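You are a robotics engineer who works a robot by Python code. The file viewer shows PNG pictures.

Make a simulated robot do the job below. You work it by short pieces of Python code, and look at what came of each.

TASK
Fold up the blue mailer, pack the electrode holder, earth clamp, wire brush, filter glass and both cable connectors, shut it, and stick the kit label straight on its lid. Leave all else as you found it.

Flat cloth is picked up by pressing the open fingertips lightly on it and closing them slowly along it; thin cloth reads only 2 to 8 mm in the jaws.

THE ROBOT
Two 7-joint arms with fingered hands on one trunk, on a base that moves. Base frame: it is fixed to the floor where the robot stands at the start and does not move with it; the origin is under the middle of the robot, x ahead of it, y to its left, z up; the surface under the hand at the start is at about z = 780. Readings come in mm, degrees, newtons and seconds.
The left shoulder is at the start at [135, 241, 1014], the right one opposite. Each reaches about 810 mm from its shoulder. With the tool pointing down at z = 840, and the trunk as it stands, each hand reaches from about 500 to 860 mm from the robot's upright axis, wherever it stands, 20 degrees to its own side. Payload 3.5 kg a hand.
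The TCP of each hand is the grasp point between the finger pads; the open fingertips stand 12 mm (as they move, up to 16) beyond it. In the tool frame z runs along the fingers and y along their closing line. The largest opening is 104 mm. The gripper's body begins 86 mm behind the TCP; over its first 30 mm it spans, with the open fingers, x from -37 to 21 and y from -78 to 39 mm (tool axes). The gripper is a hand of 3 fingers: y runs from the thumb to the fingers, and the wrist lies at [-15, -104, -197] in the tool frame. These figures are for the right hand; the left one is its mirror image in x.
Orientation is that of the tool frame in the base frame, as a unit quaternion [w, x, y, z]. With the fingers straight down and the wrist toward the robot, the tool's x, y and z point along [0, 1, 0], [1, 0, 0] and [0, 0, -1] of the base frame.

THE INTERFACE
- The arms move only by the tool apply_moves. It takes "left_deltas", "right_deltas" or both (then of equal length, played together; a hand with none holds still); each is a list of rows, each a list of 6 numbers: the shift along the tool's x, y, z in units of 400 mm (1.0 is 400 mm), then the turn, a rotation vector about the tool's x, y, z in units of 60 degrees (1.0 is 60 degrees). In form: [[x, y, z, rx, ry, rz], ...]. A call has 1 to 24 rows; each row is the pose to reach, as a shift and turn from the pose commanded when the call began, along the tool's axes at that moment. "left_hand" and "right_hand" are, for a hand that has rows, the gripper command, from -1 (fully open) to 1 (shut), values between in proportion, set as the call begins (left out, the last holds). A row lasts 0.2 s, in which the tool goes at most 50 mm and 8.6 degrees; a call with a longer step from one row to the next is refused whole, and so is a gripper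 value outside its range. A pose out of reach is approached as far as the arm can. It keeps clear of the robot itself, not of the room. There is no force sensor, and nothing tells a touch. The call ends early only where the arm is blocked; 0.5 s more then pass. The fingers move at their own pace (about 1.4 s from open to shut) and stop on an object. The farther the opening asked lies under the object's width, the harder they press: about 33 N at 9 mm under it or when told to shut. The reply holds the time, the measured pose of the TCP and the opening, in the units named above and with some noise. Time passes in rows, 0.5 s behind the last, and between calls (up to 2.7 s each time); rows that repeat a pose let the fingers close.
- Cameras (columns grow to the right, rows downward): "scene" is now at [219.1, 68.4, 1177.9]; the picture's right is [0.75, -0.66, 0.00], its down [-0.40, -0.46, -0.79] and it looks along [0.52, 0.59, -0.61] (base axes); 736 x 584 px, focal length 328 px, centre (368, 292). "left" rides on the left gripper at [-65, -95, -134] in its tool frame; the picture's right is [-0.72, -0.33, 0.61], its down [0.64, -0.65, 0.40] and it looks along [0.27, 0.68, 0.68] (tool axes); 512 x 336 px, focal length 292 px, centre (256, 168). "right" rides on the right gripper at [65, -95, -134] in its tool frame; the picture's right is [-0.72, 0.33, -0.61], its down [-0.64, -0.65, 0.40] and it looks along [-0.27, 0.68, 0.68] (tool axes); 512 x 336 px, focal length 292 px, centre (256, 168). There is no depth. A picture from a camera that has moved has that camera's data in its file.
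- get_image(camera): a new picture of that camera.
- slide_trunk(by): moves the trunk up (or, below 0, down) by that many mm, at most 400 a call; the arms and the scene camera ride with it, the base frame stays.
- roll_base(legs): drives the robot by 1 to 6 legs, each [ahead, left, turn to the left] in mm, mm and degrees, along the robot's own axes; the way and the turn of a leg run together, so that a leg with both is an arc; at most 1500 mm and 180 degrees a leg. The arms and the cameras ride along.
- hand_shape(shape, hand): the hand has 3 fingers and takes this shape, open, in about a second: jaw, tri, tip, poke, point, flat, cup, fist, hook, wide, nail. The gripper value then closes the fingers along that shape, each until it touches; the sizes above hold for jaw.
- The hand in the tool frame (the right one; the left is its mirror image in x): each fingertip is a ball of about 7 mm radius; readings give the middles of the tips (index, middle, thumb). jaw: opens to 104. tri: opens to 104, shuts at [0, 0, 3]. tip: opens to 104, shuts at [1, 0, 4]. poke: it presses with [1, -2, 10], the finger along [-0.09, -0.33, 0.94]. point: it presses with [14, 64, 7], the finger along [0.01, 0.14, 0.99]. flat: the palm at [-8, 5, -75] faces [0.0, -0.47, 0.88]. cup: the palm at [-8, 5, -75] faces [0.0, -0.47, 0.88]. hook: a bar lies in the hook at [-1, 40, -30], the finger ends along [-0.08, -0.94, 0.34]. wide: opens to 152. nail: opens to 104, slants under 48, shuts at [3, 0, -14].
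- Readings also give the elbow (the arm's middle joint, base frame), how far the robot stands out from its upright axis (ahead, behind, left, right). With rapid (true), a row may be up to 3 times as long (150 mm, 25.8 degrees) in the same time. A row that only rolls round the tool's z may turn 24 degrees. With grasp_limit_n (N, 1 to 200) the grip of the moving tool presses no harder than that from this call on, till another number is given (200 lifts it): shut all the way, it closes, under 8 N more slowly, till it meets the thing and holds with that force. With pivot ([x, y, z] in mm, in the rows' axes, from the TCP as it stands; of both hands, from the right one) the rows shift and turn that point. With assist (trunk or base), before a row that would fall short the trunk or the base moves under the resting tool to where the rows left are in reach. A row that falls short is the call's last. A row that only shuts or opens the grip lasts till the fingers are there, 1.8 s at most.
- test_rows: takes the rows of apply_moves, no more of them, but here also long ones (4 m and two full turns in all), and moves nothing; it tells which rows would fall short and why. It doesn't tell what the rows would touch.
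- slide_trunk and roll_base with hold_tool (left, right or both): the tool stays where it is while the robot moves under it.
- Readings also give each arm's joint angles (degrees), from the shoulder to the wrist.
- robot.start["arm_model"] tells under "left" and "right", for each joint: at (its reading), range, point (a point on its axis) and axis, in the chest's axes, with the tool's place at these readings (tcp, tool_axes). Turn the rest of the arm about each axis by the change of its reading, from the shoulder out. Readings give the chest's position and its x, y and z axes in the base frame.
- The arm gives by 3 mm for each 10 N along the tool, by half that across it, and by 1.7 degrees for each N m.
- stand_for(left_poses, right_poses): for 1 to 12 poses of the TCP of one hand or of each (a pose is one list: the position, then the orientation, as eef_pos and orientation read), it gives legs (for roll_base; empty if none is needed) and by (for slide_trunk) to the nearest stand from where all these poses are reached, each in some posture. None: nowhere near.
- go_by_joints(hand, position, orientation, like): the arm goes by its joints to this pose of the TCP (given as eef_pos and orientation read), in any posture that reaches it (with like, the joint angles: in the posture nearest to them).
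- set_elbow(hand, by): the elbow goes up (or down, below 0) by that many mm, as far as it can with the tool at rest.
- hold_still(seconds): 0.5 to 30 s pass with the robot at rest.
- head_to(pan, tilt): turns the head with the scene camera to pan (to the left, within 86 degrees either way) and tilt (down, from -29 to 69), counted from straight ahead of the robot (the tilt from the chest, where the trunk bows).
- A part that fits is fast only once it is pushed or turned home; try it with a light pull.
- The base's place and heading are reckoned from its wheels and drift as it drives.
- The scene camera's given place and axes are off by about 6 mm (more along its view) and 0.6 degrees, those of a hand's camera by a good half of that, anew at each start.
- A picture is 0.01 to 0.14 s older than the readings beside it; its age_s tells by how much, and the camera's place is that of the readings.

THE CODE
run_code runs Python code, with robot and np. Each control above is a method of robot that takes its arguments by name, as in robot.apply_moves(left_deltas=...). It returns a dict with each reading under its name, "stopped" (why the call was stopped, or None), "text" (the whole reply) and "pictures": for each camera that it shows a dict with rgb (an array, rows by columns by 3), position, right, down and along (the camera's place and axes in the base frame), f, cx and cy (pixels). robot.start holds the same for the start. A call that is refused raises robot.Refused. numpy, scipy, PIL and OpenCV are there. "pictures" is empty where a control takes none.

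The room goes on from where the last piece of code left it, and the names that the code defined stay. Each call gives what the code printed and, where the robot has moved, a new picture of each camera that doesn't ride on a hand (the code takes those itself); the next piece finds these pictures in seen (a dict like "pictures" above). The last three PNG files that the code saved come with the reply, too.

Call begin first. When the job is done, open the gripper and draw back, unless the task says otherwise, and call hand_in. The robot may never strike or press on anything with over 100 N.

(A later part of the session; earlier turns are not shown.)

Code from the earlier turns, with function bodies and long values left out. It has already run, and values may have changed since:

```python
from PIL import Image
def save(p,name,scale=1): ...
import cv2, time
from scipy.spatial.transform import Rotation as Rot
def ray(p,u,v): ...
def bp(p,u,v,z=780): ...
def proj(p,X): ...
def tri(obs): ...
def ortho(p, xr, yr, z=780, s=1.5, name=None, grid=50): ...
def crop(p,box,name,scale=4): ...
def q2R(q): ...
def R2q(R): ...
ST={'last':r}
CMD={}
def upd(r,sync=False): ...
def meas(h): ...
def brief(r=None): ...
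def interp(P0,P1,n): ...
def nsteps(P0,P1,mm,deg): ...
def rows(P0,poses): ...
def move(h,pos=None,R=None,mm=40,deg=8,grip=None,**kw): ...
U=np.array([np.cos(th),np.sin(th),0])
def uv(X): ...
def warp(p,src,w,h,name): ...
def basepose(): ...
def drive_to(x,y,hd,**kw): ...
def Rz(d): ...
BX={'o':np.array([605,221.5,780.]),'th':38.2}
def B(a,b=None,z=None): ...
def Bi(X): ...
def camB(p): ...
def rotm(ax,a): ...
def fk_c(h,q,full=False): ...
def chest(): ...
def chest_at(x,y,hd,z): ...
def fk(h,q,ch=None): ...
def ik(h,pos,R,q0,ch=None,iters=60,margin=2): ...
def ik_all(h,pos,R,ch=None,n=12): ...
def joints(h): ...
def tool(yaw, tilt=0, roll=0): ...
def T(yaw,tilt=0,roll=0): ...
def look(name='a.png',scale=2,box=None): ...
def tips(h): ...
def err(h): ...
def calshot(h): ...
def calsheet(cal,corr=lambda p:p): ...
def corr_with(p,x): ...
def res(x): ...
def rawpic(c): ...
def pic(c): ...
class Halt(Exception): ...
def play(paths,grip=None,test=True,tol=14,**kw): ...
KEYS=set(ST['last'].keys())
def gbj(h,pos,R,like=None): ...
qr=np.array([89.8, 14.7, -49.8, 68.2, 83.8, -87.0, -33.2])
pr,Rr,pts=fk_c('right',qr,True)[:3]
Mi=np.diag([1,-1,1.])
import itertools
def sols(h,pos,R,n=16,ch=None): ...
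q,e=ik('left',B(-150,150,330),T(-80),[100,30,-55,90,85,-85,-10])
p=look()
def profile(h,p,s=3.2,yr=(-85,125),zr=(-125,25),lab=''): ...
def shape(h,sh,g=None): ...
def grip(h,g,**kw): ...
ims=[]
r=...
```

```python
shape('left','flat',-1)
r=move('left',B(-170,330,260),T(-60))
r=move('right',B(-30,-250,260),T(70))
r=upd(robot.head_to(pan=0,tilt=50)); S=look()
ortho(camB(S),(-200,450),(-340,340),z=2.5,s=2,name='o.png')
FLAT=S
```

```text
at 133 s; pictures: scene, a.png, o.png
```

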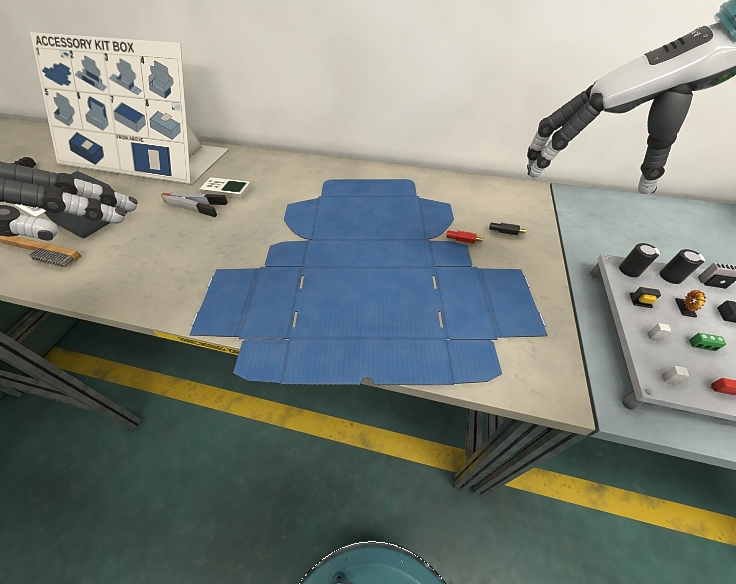

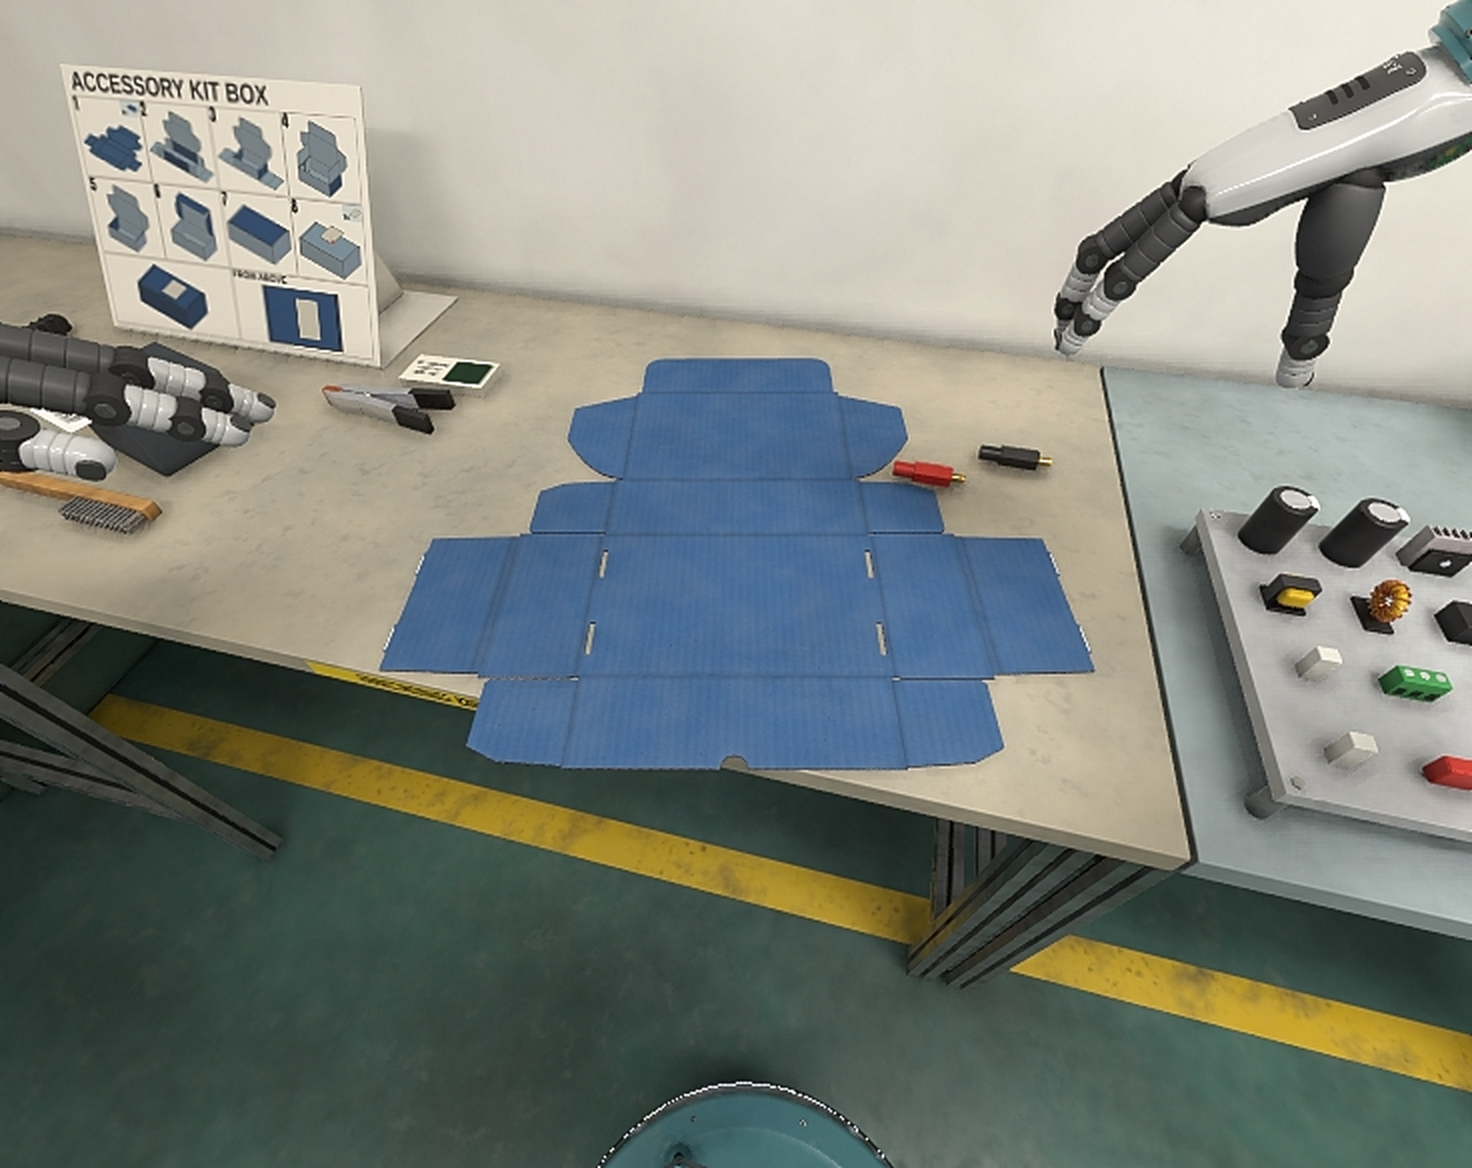

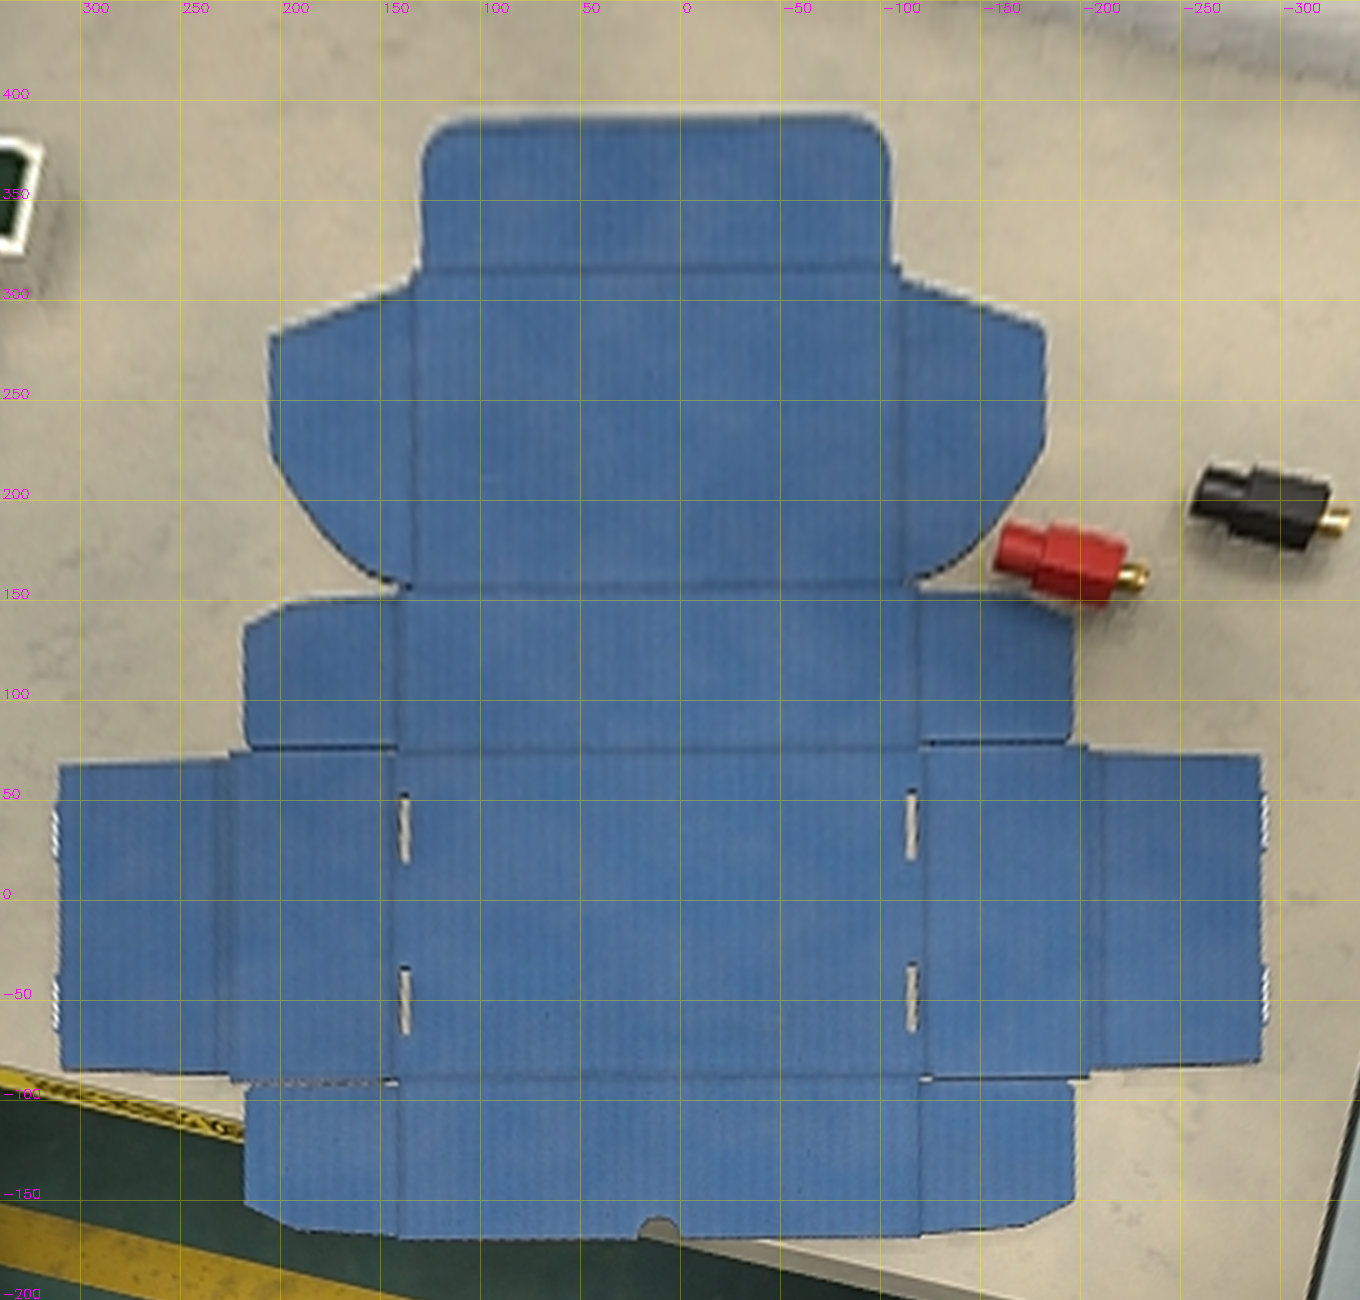

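```python
BX['o']=B(-6.5,11,0); BX['th']+=0.3
def mir(poly,s): return [(a,s*b) for a,b in poly]
PAN={'base':(None,None,None,[(-81.5,-133),(81.5,-133),(81.5,133),(-81.5,133)]),
 'F':('base',(-81.5,0),(-1,0),[(-81.5,-130.5),(-162,-130.5),(-162,130.5),(-81.5,130.5)]),
 'K':('base',(81.5,0),(1,0),[(81.5,-130.5),(164,-130.5),(164,130.5),(81.5,130.5)]),
 'lid':('K',(164,0),(1,0),[(164,-122.5),(321,-122.5),(321,122.5),(164,122.5)]),
 'tuck':('lid',(321,0),(1,0),[(321,-117),(380,-117),(392,-112),(397,-100),(397,100),(392,112),(380,117),(321,117)])}
for n,s in(('L',1),('R',-1)):
    PAN['eF'+n]=('F',(0,s*130.5),(0,s),mir([(-84,130.5),(-84,207),(-144,207),(-157,182),(-160,130.5)],s))
    PAN['eK'+n]=('K',(0,s*130.5),(0,s),mir([(84,130.5),(84,207),(144,207),(157,182),(160,130.5)],s))
    PAN['w'+n]=('lid',(0,s*122.5),(0,s),mir([(165,122.5),(170,140),(185,160),(205,178),(232,194),(292,194),(315,122.5)],s))
    PAN['S'+n]=('base',(0,s*133),(0,s),mir([(-83,133),(-83,214),(83,214),(83,133)],s))
    PAN['s'+n]=('S'+n,(0,s*214),(0,s),mir([(-79,214),(-79,221),(79,221),(79,214)],s))
    PAN['I'+n]=('s'+n,(0,s*221),(0,s),mir([(-79,221),(-76,300),(-58,300),(-57,303),(-29,303),(-28,300),(28,300),(29,303),(57,303),(58,300),(76,300),(79,221)],s))
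ANG={k:0. for k in PAN if k!='base'}
Z0=2.5
def ptf(k,A):
    if k=='base':
        return Rot.from_euler('zyx',[A.get('th',0),A.get('pitch',0),A.get('roll',0)],degrees=True).as_matrix(),np.array([A.get('da',0),A.get('db',0),A.get('dz',0)+Z0])
    par,pt,d,_=PAN[k]; R,t=ptf(par,A)
    ax=np.cross([d[0],d[1],0],[0,0,1]); Ri=rotm(ax,np.radians(A[k])); p0=np.array([pt[0],pt[1],0.])
    return R@Ri,R@(p0-Ri@p0)+t
def pp(k,a,b,off=0,A=None,**kw):
    A=dict(A or ANG,**kw); R,t=ptf(k,A); return R@np.array([a,b,off],float)+t
def overlay(p,A=None,box=None,scale=3,name='a.png',draw=True,marks=(),only=None):
    A=A or ANG; q=camB(p); H,W=p['rgb'].shape[:2]; box=box or (0,0,W,H)
    im=cv2.resize(p['rgb'][box[1]:box[3],box[0]:box[2]],None,fx=scale,fy=scale,interpolation=cv2.INTER_CUBIC)
    f=lambda X:((proj(q,X)-box[:2]+0.5)*scale)
    if draw:
      for k in (only or PAN):
        P=np.array([pp(k,a,b,A=A) for a,b in PAN[k][3]])
        if ((P-q['position'])@q['along']).min()<10: continue
        cv2.polylines(im,[(f(P)*16).astype(np.int32)],True,(255,220,0),1,cv2.LINE_AA,4)
    for X in marks: cv2.drawMarker(im,tuple(f(np.array(X,float)).astype(int).tolist()),(255,0,0),0,12)
    # ticks
    for u in range((box[0]//20+1)*20,box[2],20): cv2.line(im,(int((u-box[0]+.5)*scale),0),(int((u-box[0]+.5)*scale),6),(255,0,0),1); cv2.putText(im,str(u),(int((u-box[0])*scale)-10,16),0,0.35,(255,0,0),1)
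    for v in range((box[1]//20+1)*20,box[3],20): cv2.line(im,(0,int((v-box[1]+.5)*scale)),(6,int((v-box[1]+.5)*scale)),(255,0,0),1); cv2.putText(im,str(v),(7,int((v-box[1])*scale)+4),0,0.35,(255,0,0),1)
    Image.fromarray(im).save(name)
overlay(FLAT,box=(170,160,570,400),scale=3.5)
def tipR(h,tip,X,R):
    # TCP pose that puts the tool point 'tip' (right-hand coordinates) at box point X
    t=np.array(tip,float)*([-1,1,1] if h=='left' else 1); return (B(X)-R@t,R)
FT=(0,101,-22)  # between the flat hand's tips
for yaw in(-30,-50,-70):
  for tilt in (0,15):
    P=tipR('left',FT,(-135,185,-14),T(yaw,tilt)); q,e=ik('left',*P,joints('left')); print(yaw,tilt,q.round(),round(e,1),Bi(fk('left',q)[2][3]).round(),Bi(fk('left',q)[2][5]).round())
```

```text
-30 0 [ 56.  83. -90. 142.  16. -42.  57.] 1.1 [-421.  526.  281.] [-304.  302.  161.]
-30 15 [  90.   78. -142.  135.  -40.  -39.  104.] 0.0 [-393.  522.  288.] [-339.  320.  102.]
-50 0 [ 57.  86. -83. 131.  59. -27.   3.] 0.3 [-427.  529.  294.] [-256.  352.  161.]
-50 15 [ 53.  85. -91. 122.  90.   0. -36.] 0.9 [-431.  529.  286.] [-280.  382.  102.]
-70 0 [ 61.  80. -78. 116. 100. -38. -50.] 0.0 [-403.  523.  279.] [-191.  383.  161.]
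-70 15 [ 59.  79. -87. 106. 142. -29. -95.] 0.0 [-403.  521.  270.] [-204.  419.  102.]
at 133 s; pictures: a.png
```

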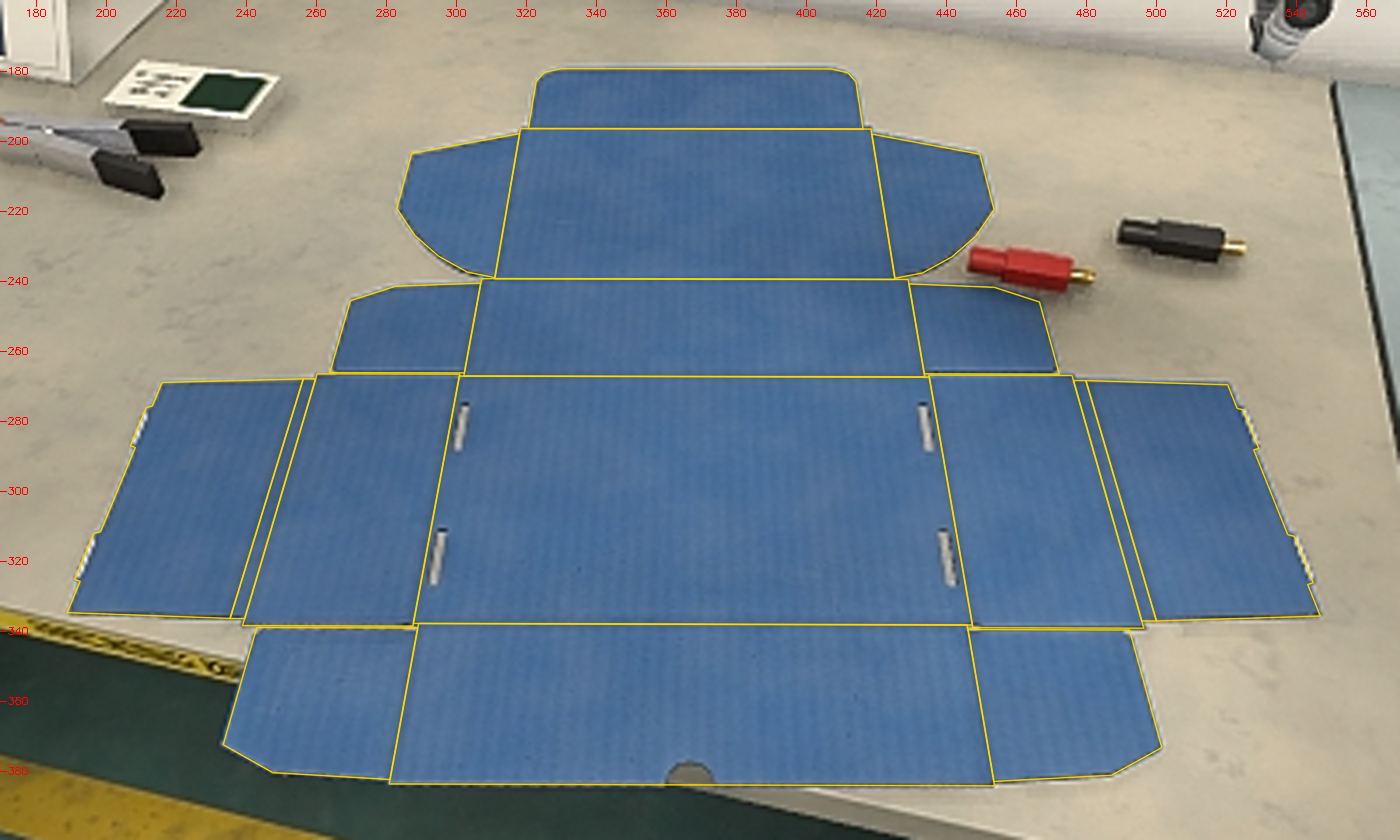

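```python
def goP(h,P,**kw): return move(h,P[0],P[1],**kw)
def path(h,Ps,mm=12,deg=5,**kw):
    out=[];P0=CMD[h]
    for P in Ps:
        out+=interp(P0,P,nsteps(P0,P,mm,deg));P0=P
    return play({h:out},**kw)
def hold(h,a,b,yaw,z=9.5):
    move(h,B(a,b,max(120,Bi(CMD[h][0])[2])),T(yaw)); move(h,B(a,b,22)); move(h,B(a,b,z),mm=6); print('hold',err(h))
hold('right',0,-20,80)
R=T(-70,10)
goP('left',tipR('left',FT,(-165,250,100),R)); goP('left',tipR('left',FT,(-165,250,-16),R))
goP('left',tipR('left',FT,(-137,178,-16),R),mm=15)
print(tips('left'),err('left'))
p=pic('scene'); overlay(p,box=(130,240,450,440),scale=4,draw=False)
```

```text
hold (array([1.2, 0.8, 4. ]), array([ 0.4, -0.4, -0.3]))
[[-149.6  178.4  -15. ]
 [-125.6  176.1  -18.5]
 [-192.   208.4    0.3]] (array([-0.7, -0.5, -0.7]), array([-0., -0.,  0.]))
at 143 s; pictures: scene, a.png
```

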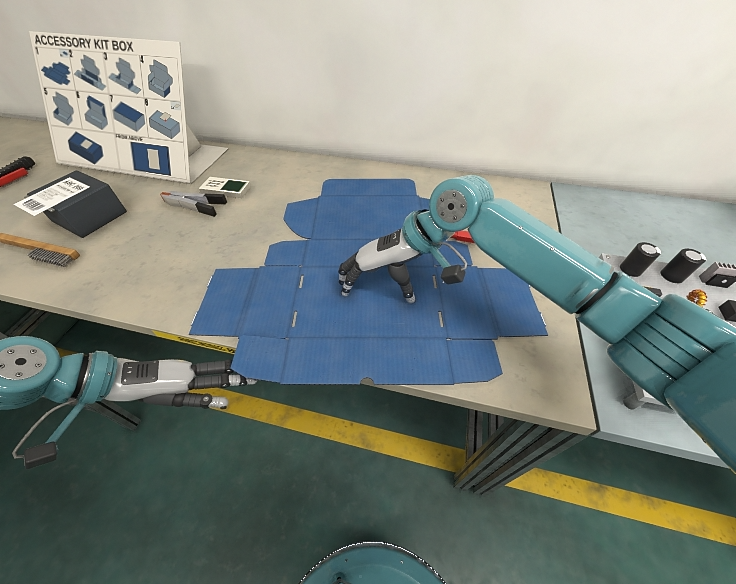

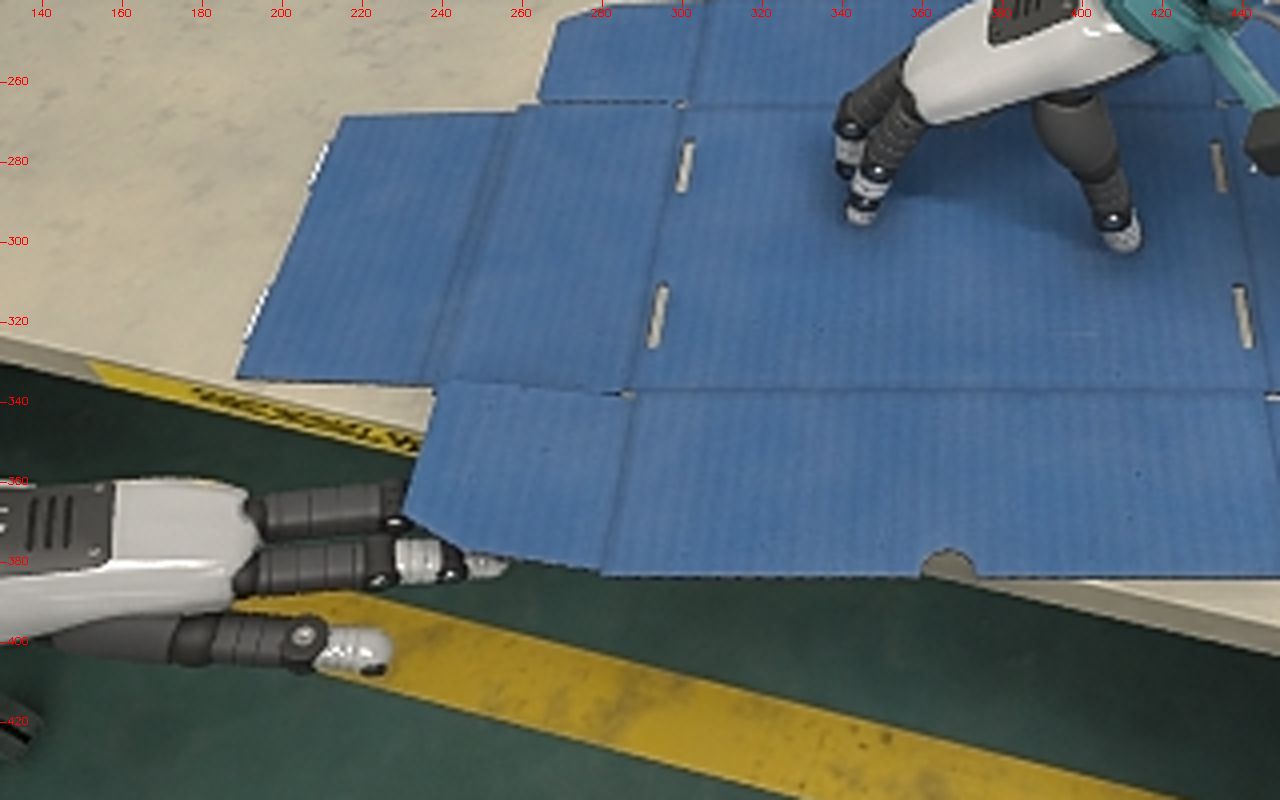

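```python
def arc(h,k,a,b,angs,R,tip=FT,off=-9.5,**kw):
    return [tipR(h,tip,pp(k,a,b,off,**{k:x},**kw),R(x) if callable(R) else R) for x in angs]
path('left',arc('left','eFL',-130,183,[10,20,30,40,50,60],R))
p1=pic('scene'); overlay(p1,dict(ANG,eFL=60),box=(190,280,390,420),scale=5,name='a.png',only=['F','eFL','base'])
goP('left',tipR('left',FT,(-140,240,15),R),mm=15)
p2=pic('scene'); overlay(p2,dict(ANG,eFL=30),box=(190,280,390,420),scale=5,name='b.png',only=['F','eFL','base'])
```

```text
at 147 s; pictures: scene, a.png, b.png
```

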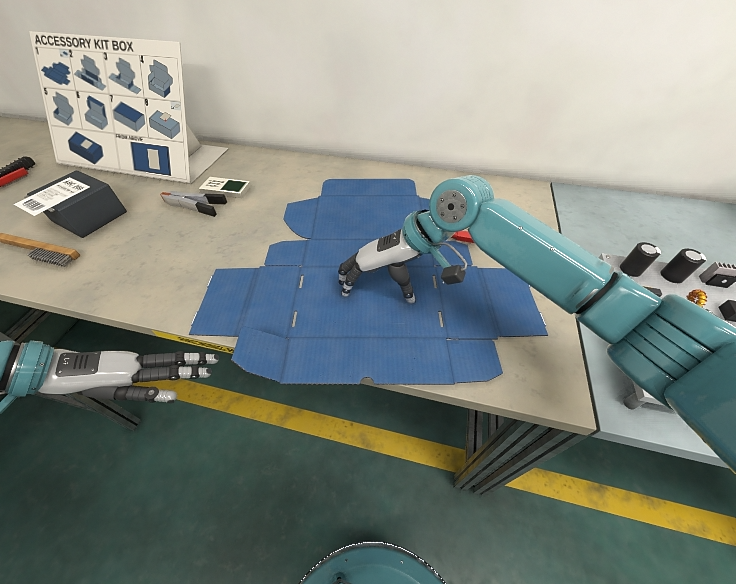

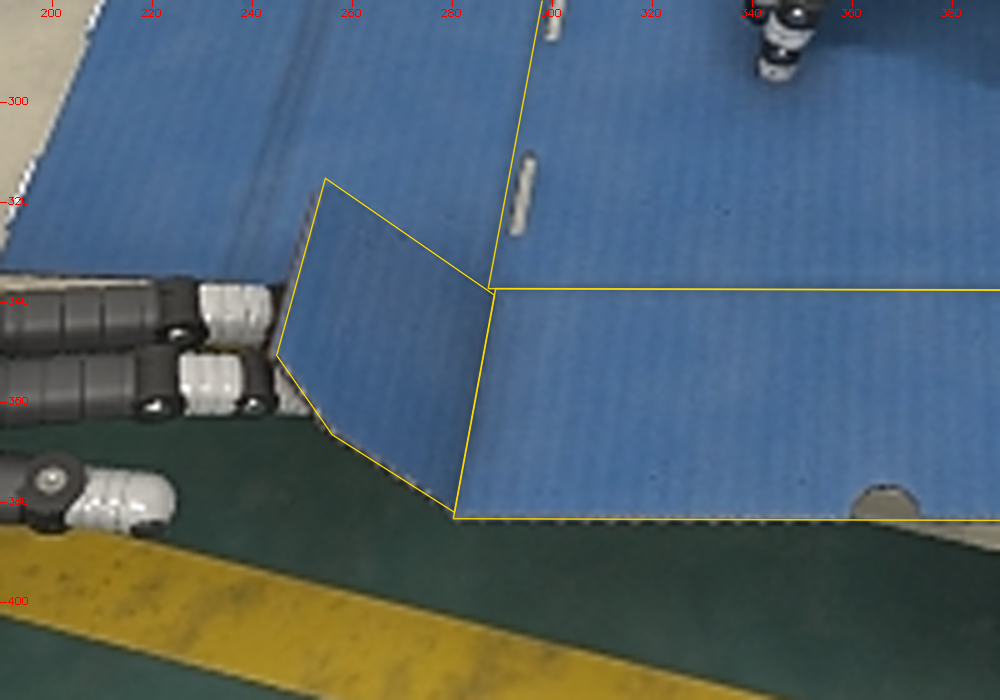

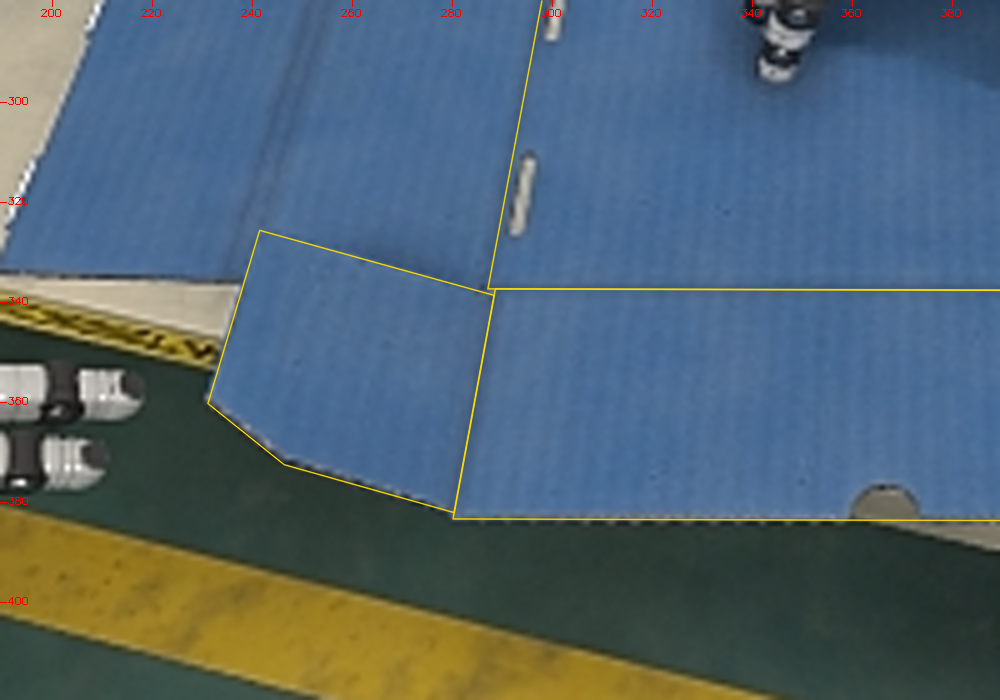

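```python
path('left',arc('left','eFL',-125,183,[30,40,50,60,70,80,90,98,105],R))
p1=pic('scene'); overlay(p1,dict(ANG,eFL=105),box=(190,280,390,420),scale=5,name='a.png',only=['F','eFL','base'])
goP('left',tipR('left',FT,(-140,220,45),R),mm=15)
p2=pic('scene'); overlay(p2,dict(ANG,eFL=72),box=(190,280,390,420),scale=5,name='b.png',only=['F','eFL','base'])
upd(robot.hold_still(seconds=20))
p2=pic('scene'); overlay(p2,dict(ANG,eFL=72),box=(190,280,390,420),scale=5,name='c.png',only=['F','eFL','base'])
```

```text
at 172 s; pictures: scene, a.png, b.png, c.png
```

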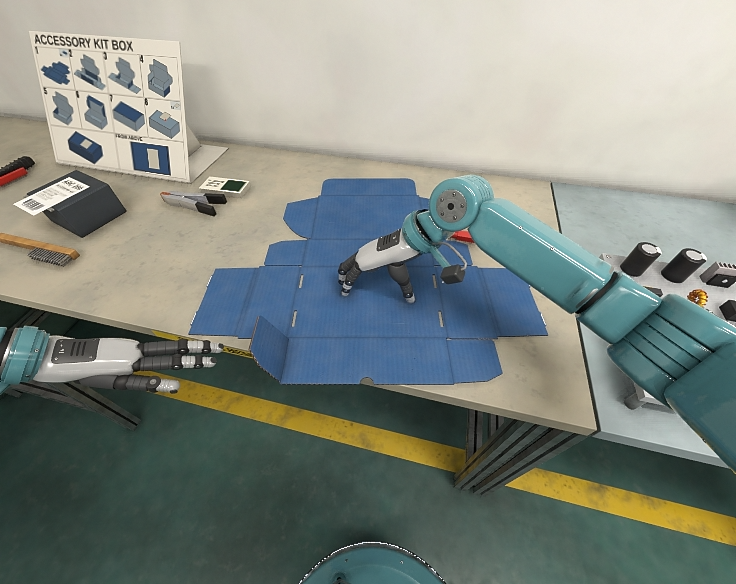

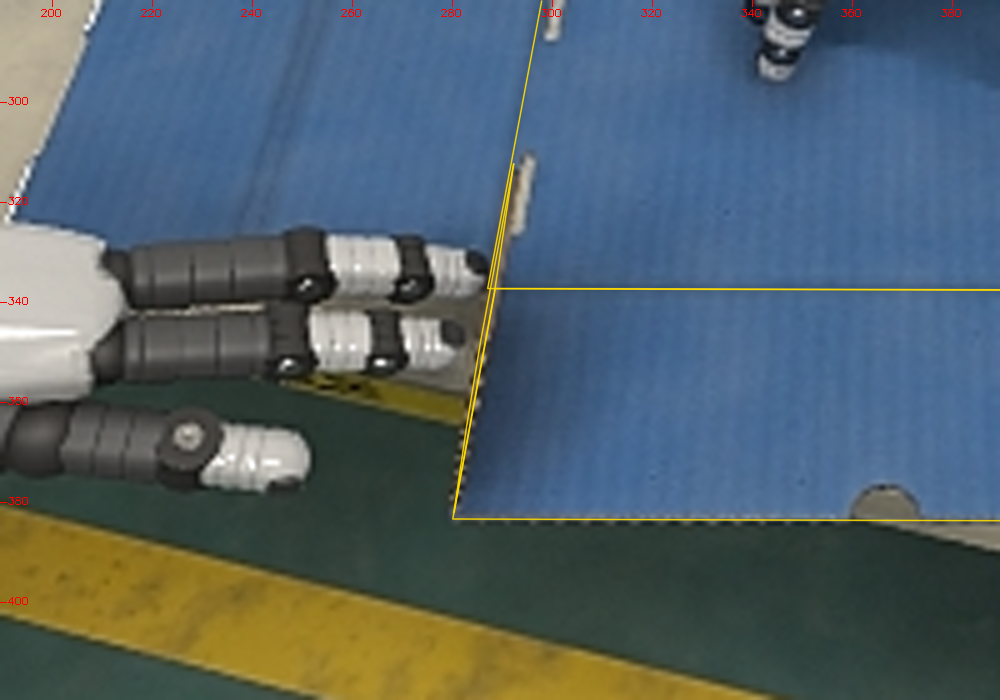

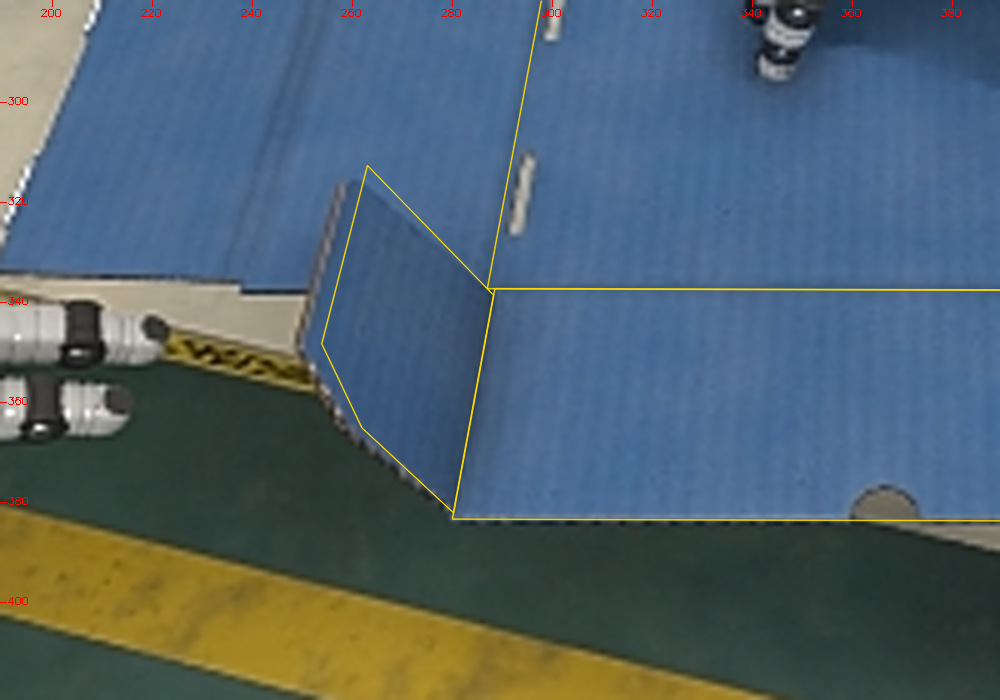

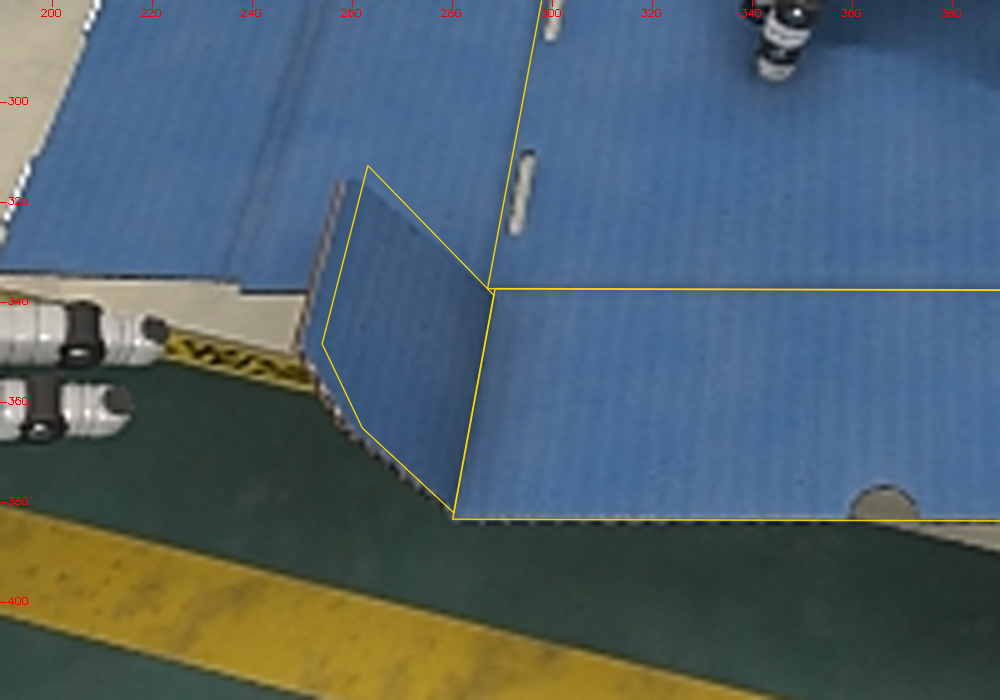

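```python
ANG['eFL']=67
R=T(-70,-30)
path('left',[tipR('left',FT,(-130,220,110),T(-70,0)),tipR('left',FT,(-122,118,105),R),tipR('left',FT,(-122,122,55),R)],mm=30,deg=8)
path('left',arc('left','eFL',-122,183,[70,60,50,40,30,20,10,3],R,off=9.5))
print(tips('left'),err('left'))
goP('left',tipR('left',FT,(-135,200,80),R))
p2=pic('scene'); overlay(p2,dict(ANG,eFL=20),box=(190,280,390,420),scale=5,name='b.png',only=['F','eFL','base'])
```

```text
[[-133.8  183.1   19.3]
 [-111.2  184.9   10.5]
 [-169.6  194.    59. ]] (array([-0.6,  1.3,  0.4]), array([-0.1,  0.1, -0.1]))
at 177 s; pictures: scene, b.png
```

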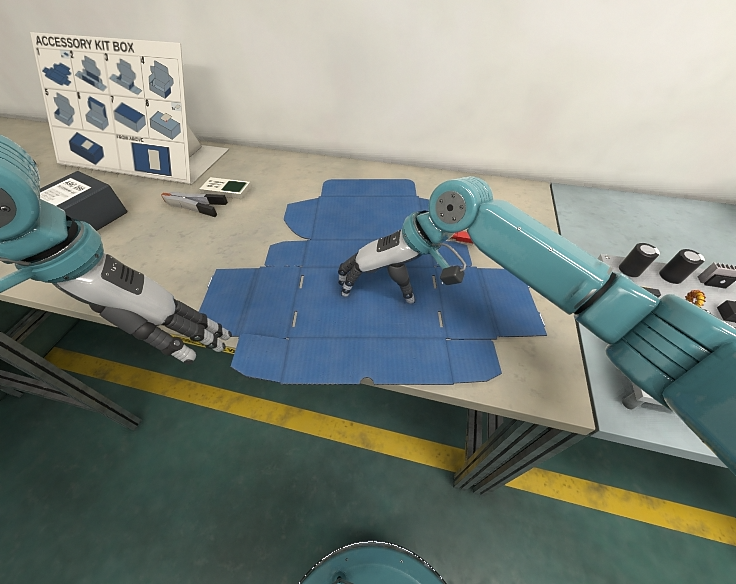

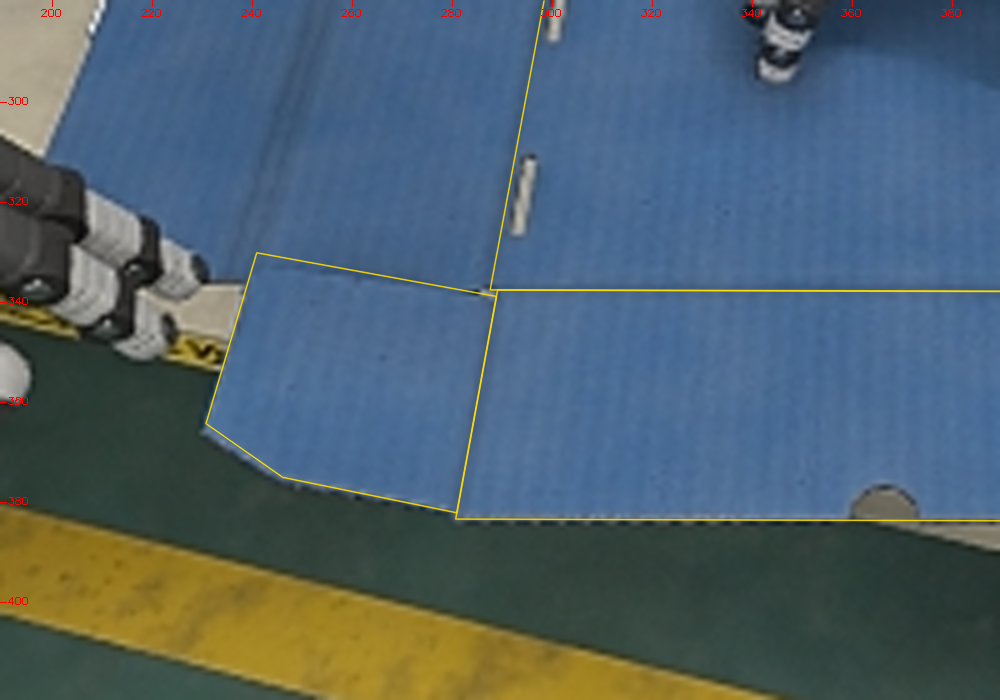

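```python
ANG['eFL']=15
from matplotlib.path import Path as MPath
```

```text
Traceback (most recent call last):
  File "code25", line 3, in <module>
    from matplotlib.path import Path as MPath
ModuleNotFoundError: No module named 'matplotlib'
at 177 s; pictures: none, as the robot has not moved
```

```python
ANG['eFL']=15
KI,KM,TB=(8,28,-80),(-13,28,-80),(0,-35,-95)
FING={ # index(PIP,DIP,tip), middle, thumb(MCP,IP,tip)
 'open':([(7,47,-34),(6,55,-10),(6,59,3)],[(-11,59,-44),(-11,61,-17),(-11,59,4)],[(0,-48,-52),(0,-61,-18),(0,-60,2)]),
 'half':([(7,37,-31),(6,30,-6),(6,22,4)],[(-11,44,-36),(-11,33,-11),(-11,22,4)],[(0,-42,-51),(0,-38,-16),(0,-23,3)]),
 'shut':([(7,15,-32),(6,5,-7),(6,1,3)],[(-11,29,-34),(-11,13,-13),(-11,-1,2)],[(0,-30,-50),(0,-15,-17),(-2,0,0)]),
 'nail':([(4,55,-42),(2,44,-19),(1,30,-14)],[(-11,28,-33),(-10,0,-34),(-9,-7,-51)],[(0,-47,-53),(0,-57,-21),(1,-31,-14)]),
 'poke':([(6,15,-32),(4,5,-9),(2,0,3)],[(-11,29,-33),(-10,0,-34),(-9,-7,-51)],[(0,-47,-53),(3,-25,-26),(5,-4,-42)]),
 'point':([(11,48,-38),(13,56,-13),(14,63,0)],[(-11,28,-33),(-10,0,-34),(-10,-7,-55)],[(5,-25,-50),(12,5,-25),(17,31,-27)]),
 'flat':([(12,65,-52),(12,85,-33),(12,97,-25)],[(-11,70,-50),(-11,93,-30),(-11,106,-20)],[(25,5,-72),(35,38,-55),(40,57,-47)])}
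def fing(sh):
    if isinstance(sh,str): return [np.array(f,float) for f in FING[sh]]
    g=sh  # jaw with grip value g
    A,Bq,t=('open','half',(g+1)/1.4) if g<0.4 else ('half','shut',(g-0.4)/0.6)
    return [np.array(x,float)*(1-t)+np.array(y,float)*t for x,y in zip(FING[A],FING[Bq])]
def spheres(h,P,sh):
    I,M,Th=fing(sh); segs=[]
    for n,k,f in(('idx',KI,I),('mid',KM,M)):
        segs+=[(n+'P',k,f[0],9,9),(n+'M',f[0],f[1],9,7.5),(n+'T',f[1],f[2],7.5,7)]
    segs+=[('thB',TB,Th[0],17,12),('thM',Th[0],Th[1],11,9),('thT',Th[1],Th[2],9,7.5)]
    segs+=[('palm',(6,20,-86),(0,-55,-125),14,22),('palm',(-14,20,-86),(-16,-55,-125),14,22),('flange',(-15,-70,-140),(-15,-72,-143),38,38),('wrist',(-15,-104,-197),(-15,-104,-198),50,50),('cam',(65,-95,-134),(10,-80,-145),24,10)]
    out=[];names=[]
    for n,a,b,r0,r1 in segs:
        a=np.array(a,float);b=np.array(b,float);m=max(2,int(np.linalg.norm(b-a)/5)+1)
        for t in np.linspace(0,1,m): out.append(np.r_[a+(b-a)*t,r0+(r1-r0)*t]);names.append(n)
    out=np.array(out)
    if h=='left': out[:,0]*=-1
    out[:,:3]=(P[0]+out[:,:3]@P[1].T-BX['o'])@Rz(BX['th'])
    return out,names
def pdist(k,A,X):
    R,t=ptf(k,A); L=(X-t)@R; poly=np.array(PAN[k][3],float); Q=L[:,:2]
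    d=np.full(len(X),1e9); ins=np.zeros(len(X),bool)
    for i in range(len(poly)):
        a,b=poly[i],poly[(i+1)%len(poly)]; ab=b-a; s=np.clip((Q-a)@ab/(ab@ab),0,1); d=np.minimum(d,np.linalg.norm(Q-a-s[:,None]*ab,axis=1))
        if a[1]!=b[1]: ins^=((a[1]>Q[:,1])!=(b[1]>Q[:,1]))&(Q[:,0]<a[0]+(Q[:,1]-a[1])*ab[0]/ab[1])
    d[ins]=0; return np.hypot(d,L[:,2])
def clear(h,P,sh,A=None,lim=8,other=None,**kw):
    A=dict(A or ANG,**kw); S,n=spheres(h,P,sh); out=[]
    for k in PAN:
        d=pdist(k,A,S[:,:3])-S[:,3]-1; i=d.argmin()
        if d[i]<lim: out.append(f'{k}:{n[i]}:{d[i]:.0f}')
    W=S[:,:3]@Rz(BX['th']).T+BX['o']; du=np.maximum(UEDGE-W@U,0); d=np.hypot(du,np.maximum(S[:,2],0))-S[:,3]; i=d.argmin()
    if d[i]<lim: out.append(f'table:{n[i]}:{d[i]:.0f}')
    if other is not None:
        S2,n2=spheres('left' if h=='right' else 'right',*other)
        D=np.linalg.norm(S[:,None,:3]-S2[None,:,:3],axis=2)-S[:,None,3]-S2[None,:,3]; i,j=np.unravel_index(D.argmin(),D.shape)
        if D[i,j]<40: out.append(f'other:{n[i]}-{n2[j]}:{D[i,j]:.0f}')
    return ' '.join(out)
UEDGE=B(-154,0,0)@U; print(UEDGE,B(-108.5,190,0)@U)
MT=(-11,106,-20); IT=(12,97,-25)
R=T(-60,5)
PH=(B(45,-15,9.5),T(80))
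for X in [(-175,120,-16),(-146,100,-16),(-146,100,5)]:
    P=tipR('left',MT,X,R); print(X,clear('left',P,'flat',other=(PH,-1)),ik('left',*P,joints('left')))
for x in range(20,140,15):
    P=arc('left','F',-140,70,[x],R,tip=MT,off=-9)[0]; print(x,clear('left',P,'flat',F=x,other=(PH,-1)),'|',clear('right',PH,-1,F=x),ik('left',*P,joints('left')))
```

```text
485.0693599475864 480.525130121289
(-175, 120, -16)  (array([ 65.5,  81.6, -98.9, 135.2,  44.7, -22.2,   8.5]), np.float64(0.17936236825937163))
(-146, 100, -16) F:midM:-9 eFL:midM:-5 (array([ 66. ,  75.1, -95.2, 131.9,  47.1, -26.1,   9.7]), np.float64(0.032359186197497544))
(-146, 100, 5) F:midT:-6 (array([ 68.9,  77. , -94.6, 134.8,  51. , -28.3,   8.4]), np.float64(0.016036807722550783))
20 F:midM:-8 table:midT:8 | base:midT:-5 K:midT:8 table:midT:-2 (array([ 69.3,  71.4, -92.4, 136.1,  46.2, -34. ,  16.5]), np.float64(0.011966210390530101))
35 F:midM:-7 | base:midT:-5 K:midT:8 table:midT:-2 (array([ 71.8,  71.9, -91.7, 137. ,  50.2, -35.4,  15.1]), np.float64(0.0041978639288837525))
50 F:midM:-2 | base:midT:-5 K:midT:8 table:midT:-2 (array([ 74.1,  71.8, -90.5, 136.8,  54.7, -36.7,  13.1]), np.float64(0.00371123740131492))
65 F:midT:1 | base:midT:-5 K:midT:8 table:midT:-2 (array([ 76.1,  71.2, -89.3, 135.5,  59.2, -37.8,  10.8]), np.float64(0.1929678103340179))
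80 F:midT:1 | base:midT:-5 K:midT:8 table:midT:-2 (array([ 77.6,  70. , -88.2, 133.3,  63.3, -38.6,   8.2]), np.float64(0.11476332768966441))
95 F:midT:1 | base:midT:-5 K:midT:8 table:midT:-2 (array([ 78.6,  68.4, -87.4, 130.4,  66.8, -39.1,   5.6]), np.float64(0.07278734639764567))
110 F:midT:1 | base:midT:-5 K:midT:8 table:midT:-2 (array([ 79. ,  66.6, -86.8, 127.1,  69.6, -39.1,   2.8]), np.float64(0.050162804925233034))
125 F:midT:1 | base:midT:-5 K:midT:8 table:midT:-2 (array([ 78.9,  64.7, -86.6, 123.4,  71.7, -38.8,   0.1]), np.float64(0.03656515886955177))
at 177 s; pictures: none, as the robot has not moved
```

```python
move('right',B(0,-20,30)); move('right',B(42,-15,30)); move('right',B(42,-15,20)); move('right',B(42,-15,9.5),mm=6); print(err('right'))
path('left',[tipR('left',MT,(-195,150,70),R),tipR('left',MT,(-190,130,-22),R)],mm=30,deg=8)
path('left',[tipR('left',MT,(-148,100,-20),R),tipR('left',MT,(-146,95,5),R)]+arc('left','F',-140,70,[25,40,55,70,85,100],R,tip=MT,off=-9))
print(err('left'),err('right'))
p1=pic('scene'); overlay(p1,dict(ANG,F=100),box=(170,160,570,420),scale=3.5)
```

```text
(array([1.1, 1.4, 4.3]), array([ 0.2, -0.4, -0. ]))
Traceback (most recent call last):
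  File "code27", line 3, in <module>
    path('left',[tipR('left',MT,(-195,150,70),R),tipR('left',MT,(-190,130,-22),R)],mm=30,deg=8)
    ~~~~^^^^^^^^^^^^^^^^^^^^^^^^^^^^^^^^^^^^^^^^^^^^^^^^^^^^^^^^^^^^^^^^^^^^^^^^^^^^^^^^^^^^^^^
  File "code21", line 7, in path
    return play({h:out},**kw)
  File "code16", line 10, in play
    raise Halt('REACH: '+t['text'][:700])
Halt: REACH: left hand would fall short: row 5, 6 (row 5: joint 4 at its end (1 is at the shoulder); short by 28.0 mm and 7.0 degrees; another posture of the arm reaches the last pose; with assist the robot looks for a place from which the rows are in reach)
left fingertips at the last pose, as now bent (base frame): [[346.0, 193.0, 761.0], [364.0, 209.0, 758.0], [297.0, 180.0, 781.0]]
at 181 s; pictures: scene
```

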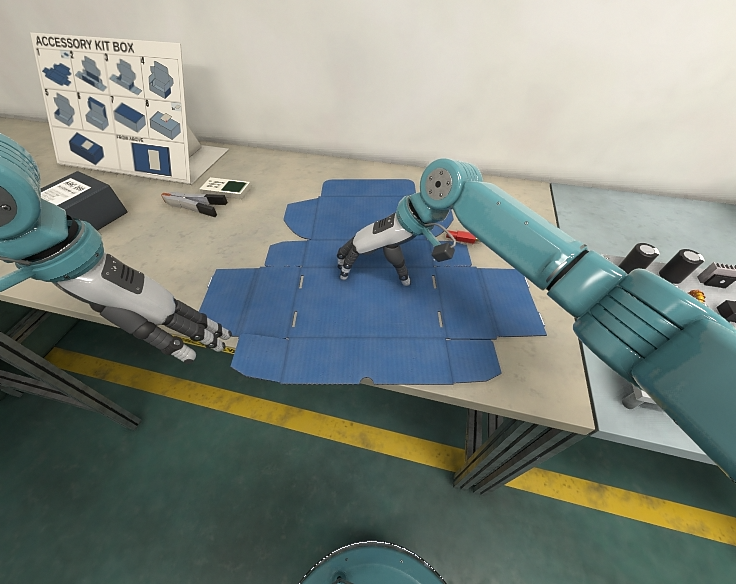

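```python
R=T(-68,5)
path('left',[tipR('left',MT,(-165,245,50),R),tipR('left',MT,(-172,240,-24),R),tipR('left',MT,(-172,130,-26),R)],mm=30,deg=8)
path('left',[tipR('left',MT,(-148,95,-22),R),tipR('left',MT,(-146,90,5),R)]+arc('left','F',-140,60,[25,40,55,70,85,100],R,tip=MT,off=-9))
print(err('left'),err('right'))
p1=pic('scene'); overlay(p1,dict(ANG,F=100),box=(170,160,570,420),scale=3.5)
```

```text
(array([-2.7,  0.9, -1.6]), array([ 0.2, -0.1, -1.1])) (array([3.4, 1.2, 8.1]), array([-0.3, -0.7,  0.1]))
at 188 s; pictures: scene, a.png
```

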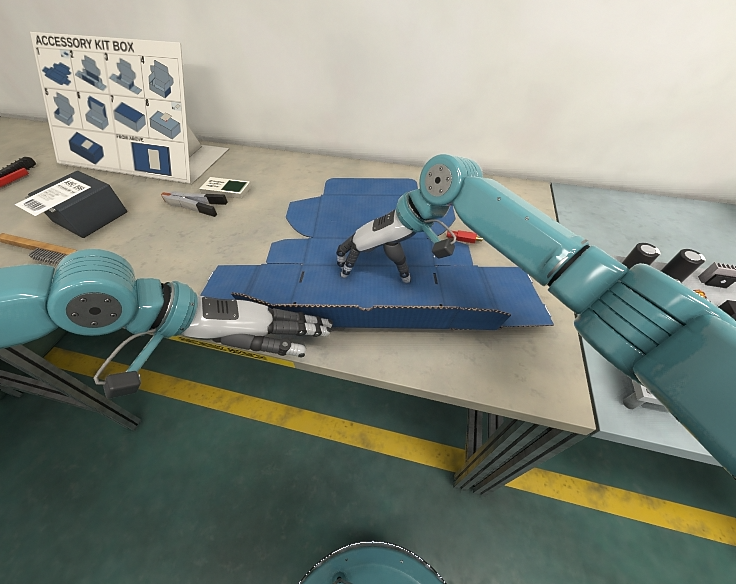

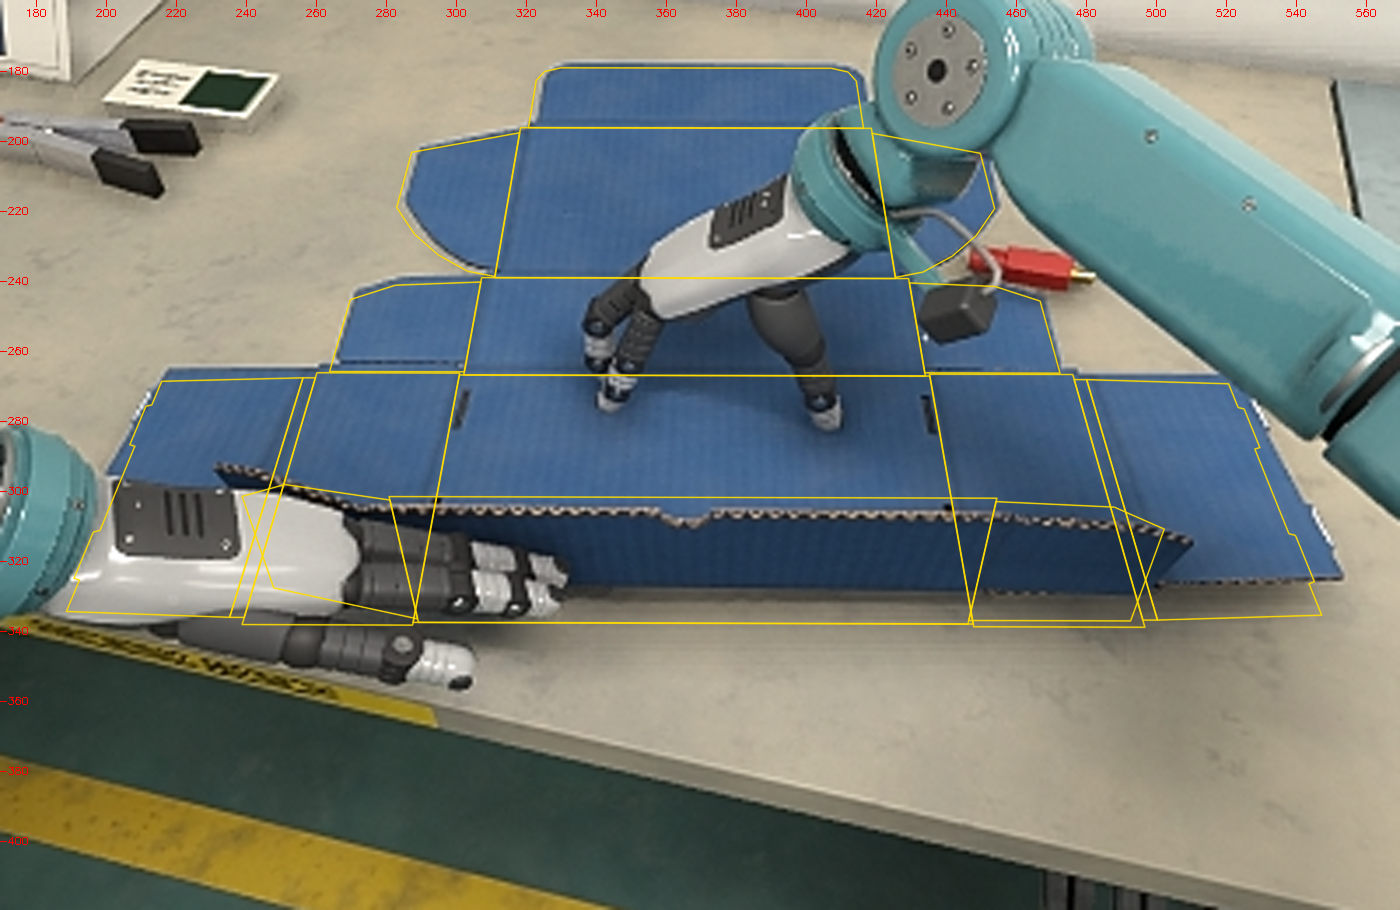

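```python
path('left',[tipR('left',MT,(-100,60,40),R),tipR('left',MT,(-150,65,30),R)],mm=10)
move('right',B(42,-15,30))
p1=pic('scene'); overlay(p1,dict(ANG,F=52),box=(170,160,570,420),scale=3.5)
```

```text
at 193 s; pictures: scene, a.png
```

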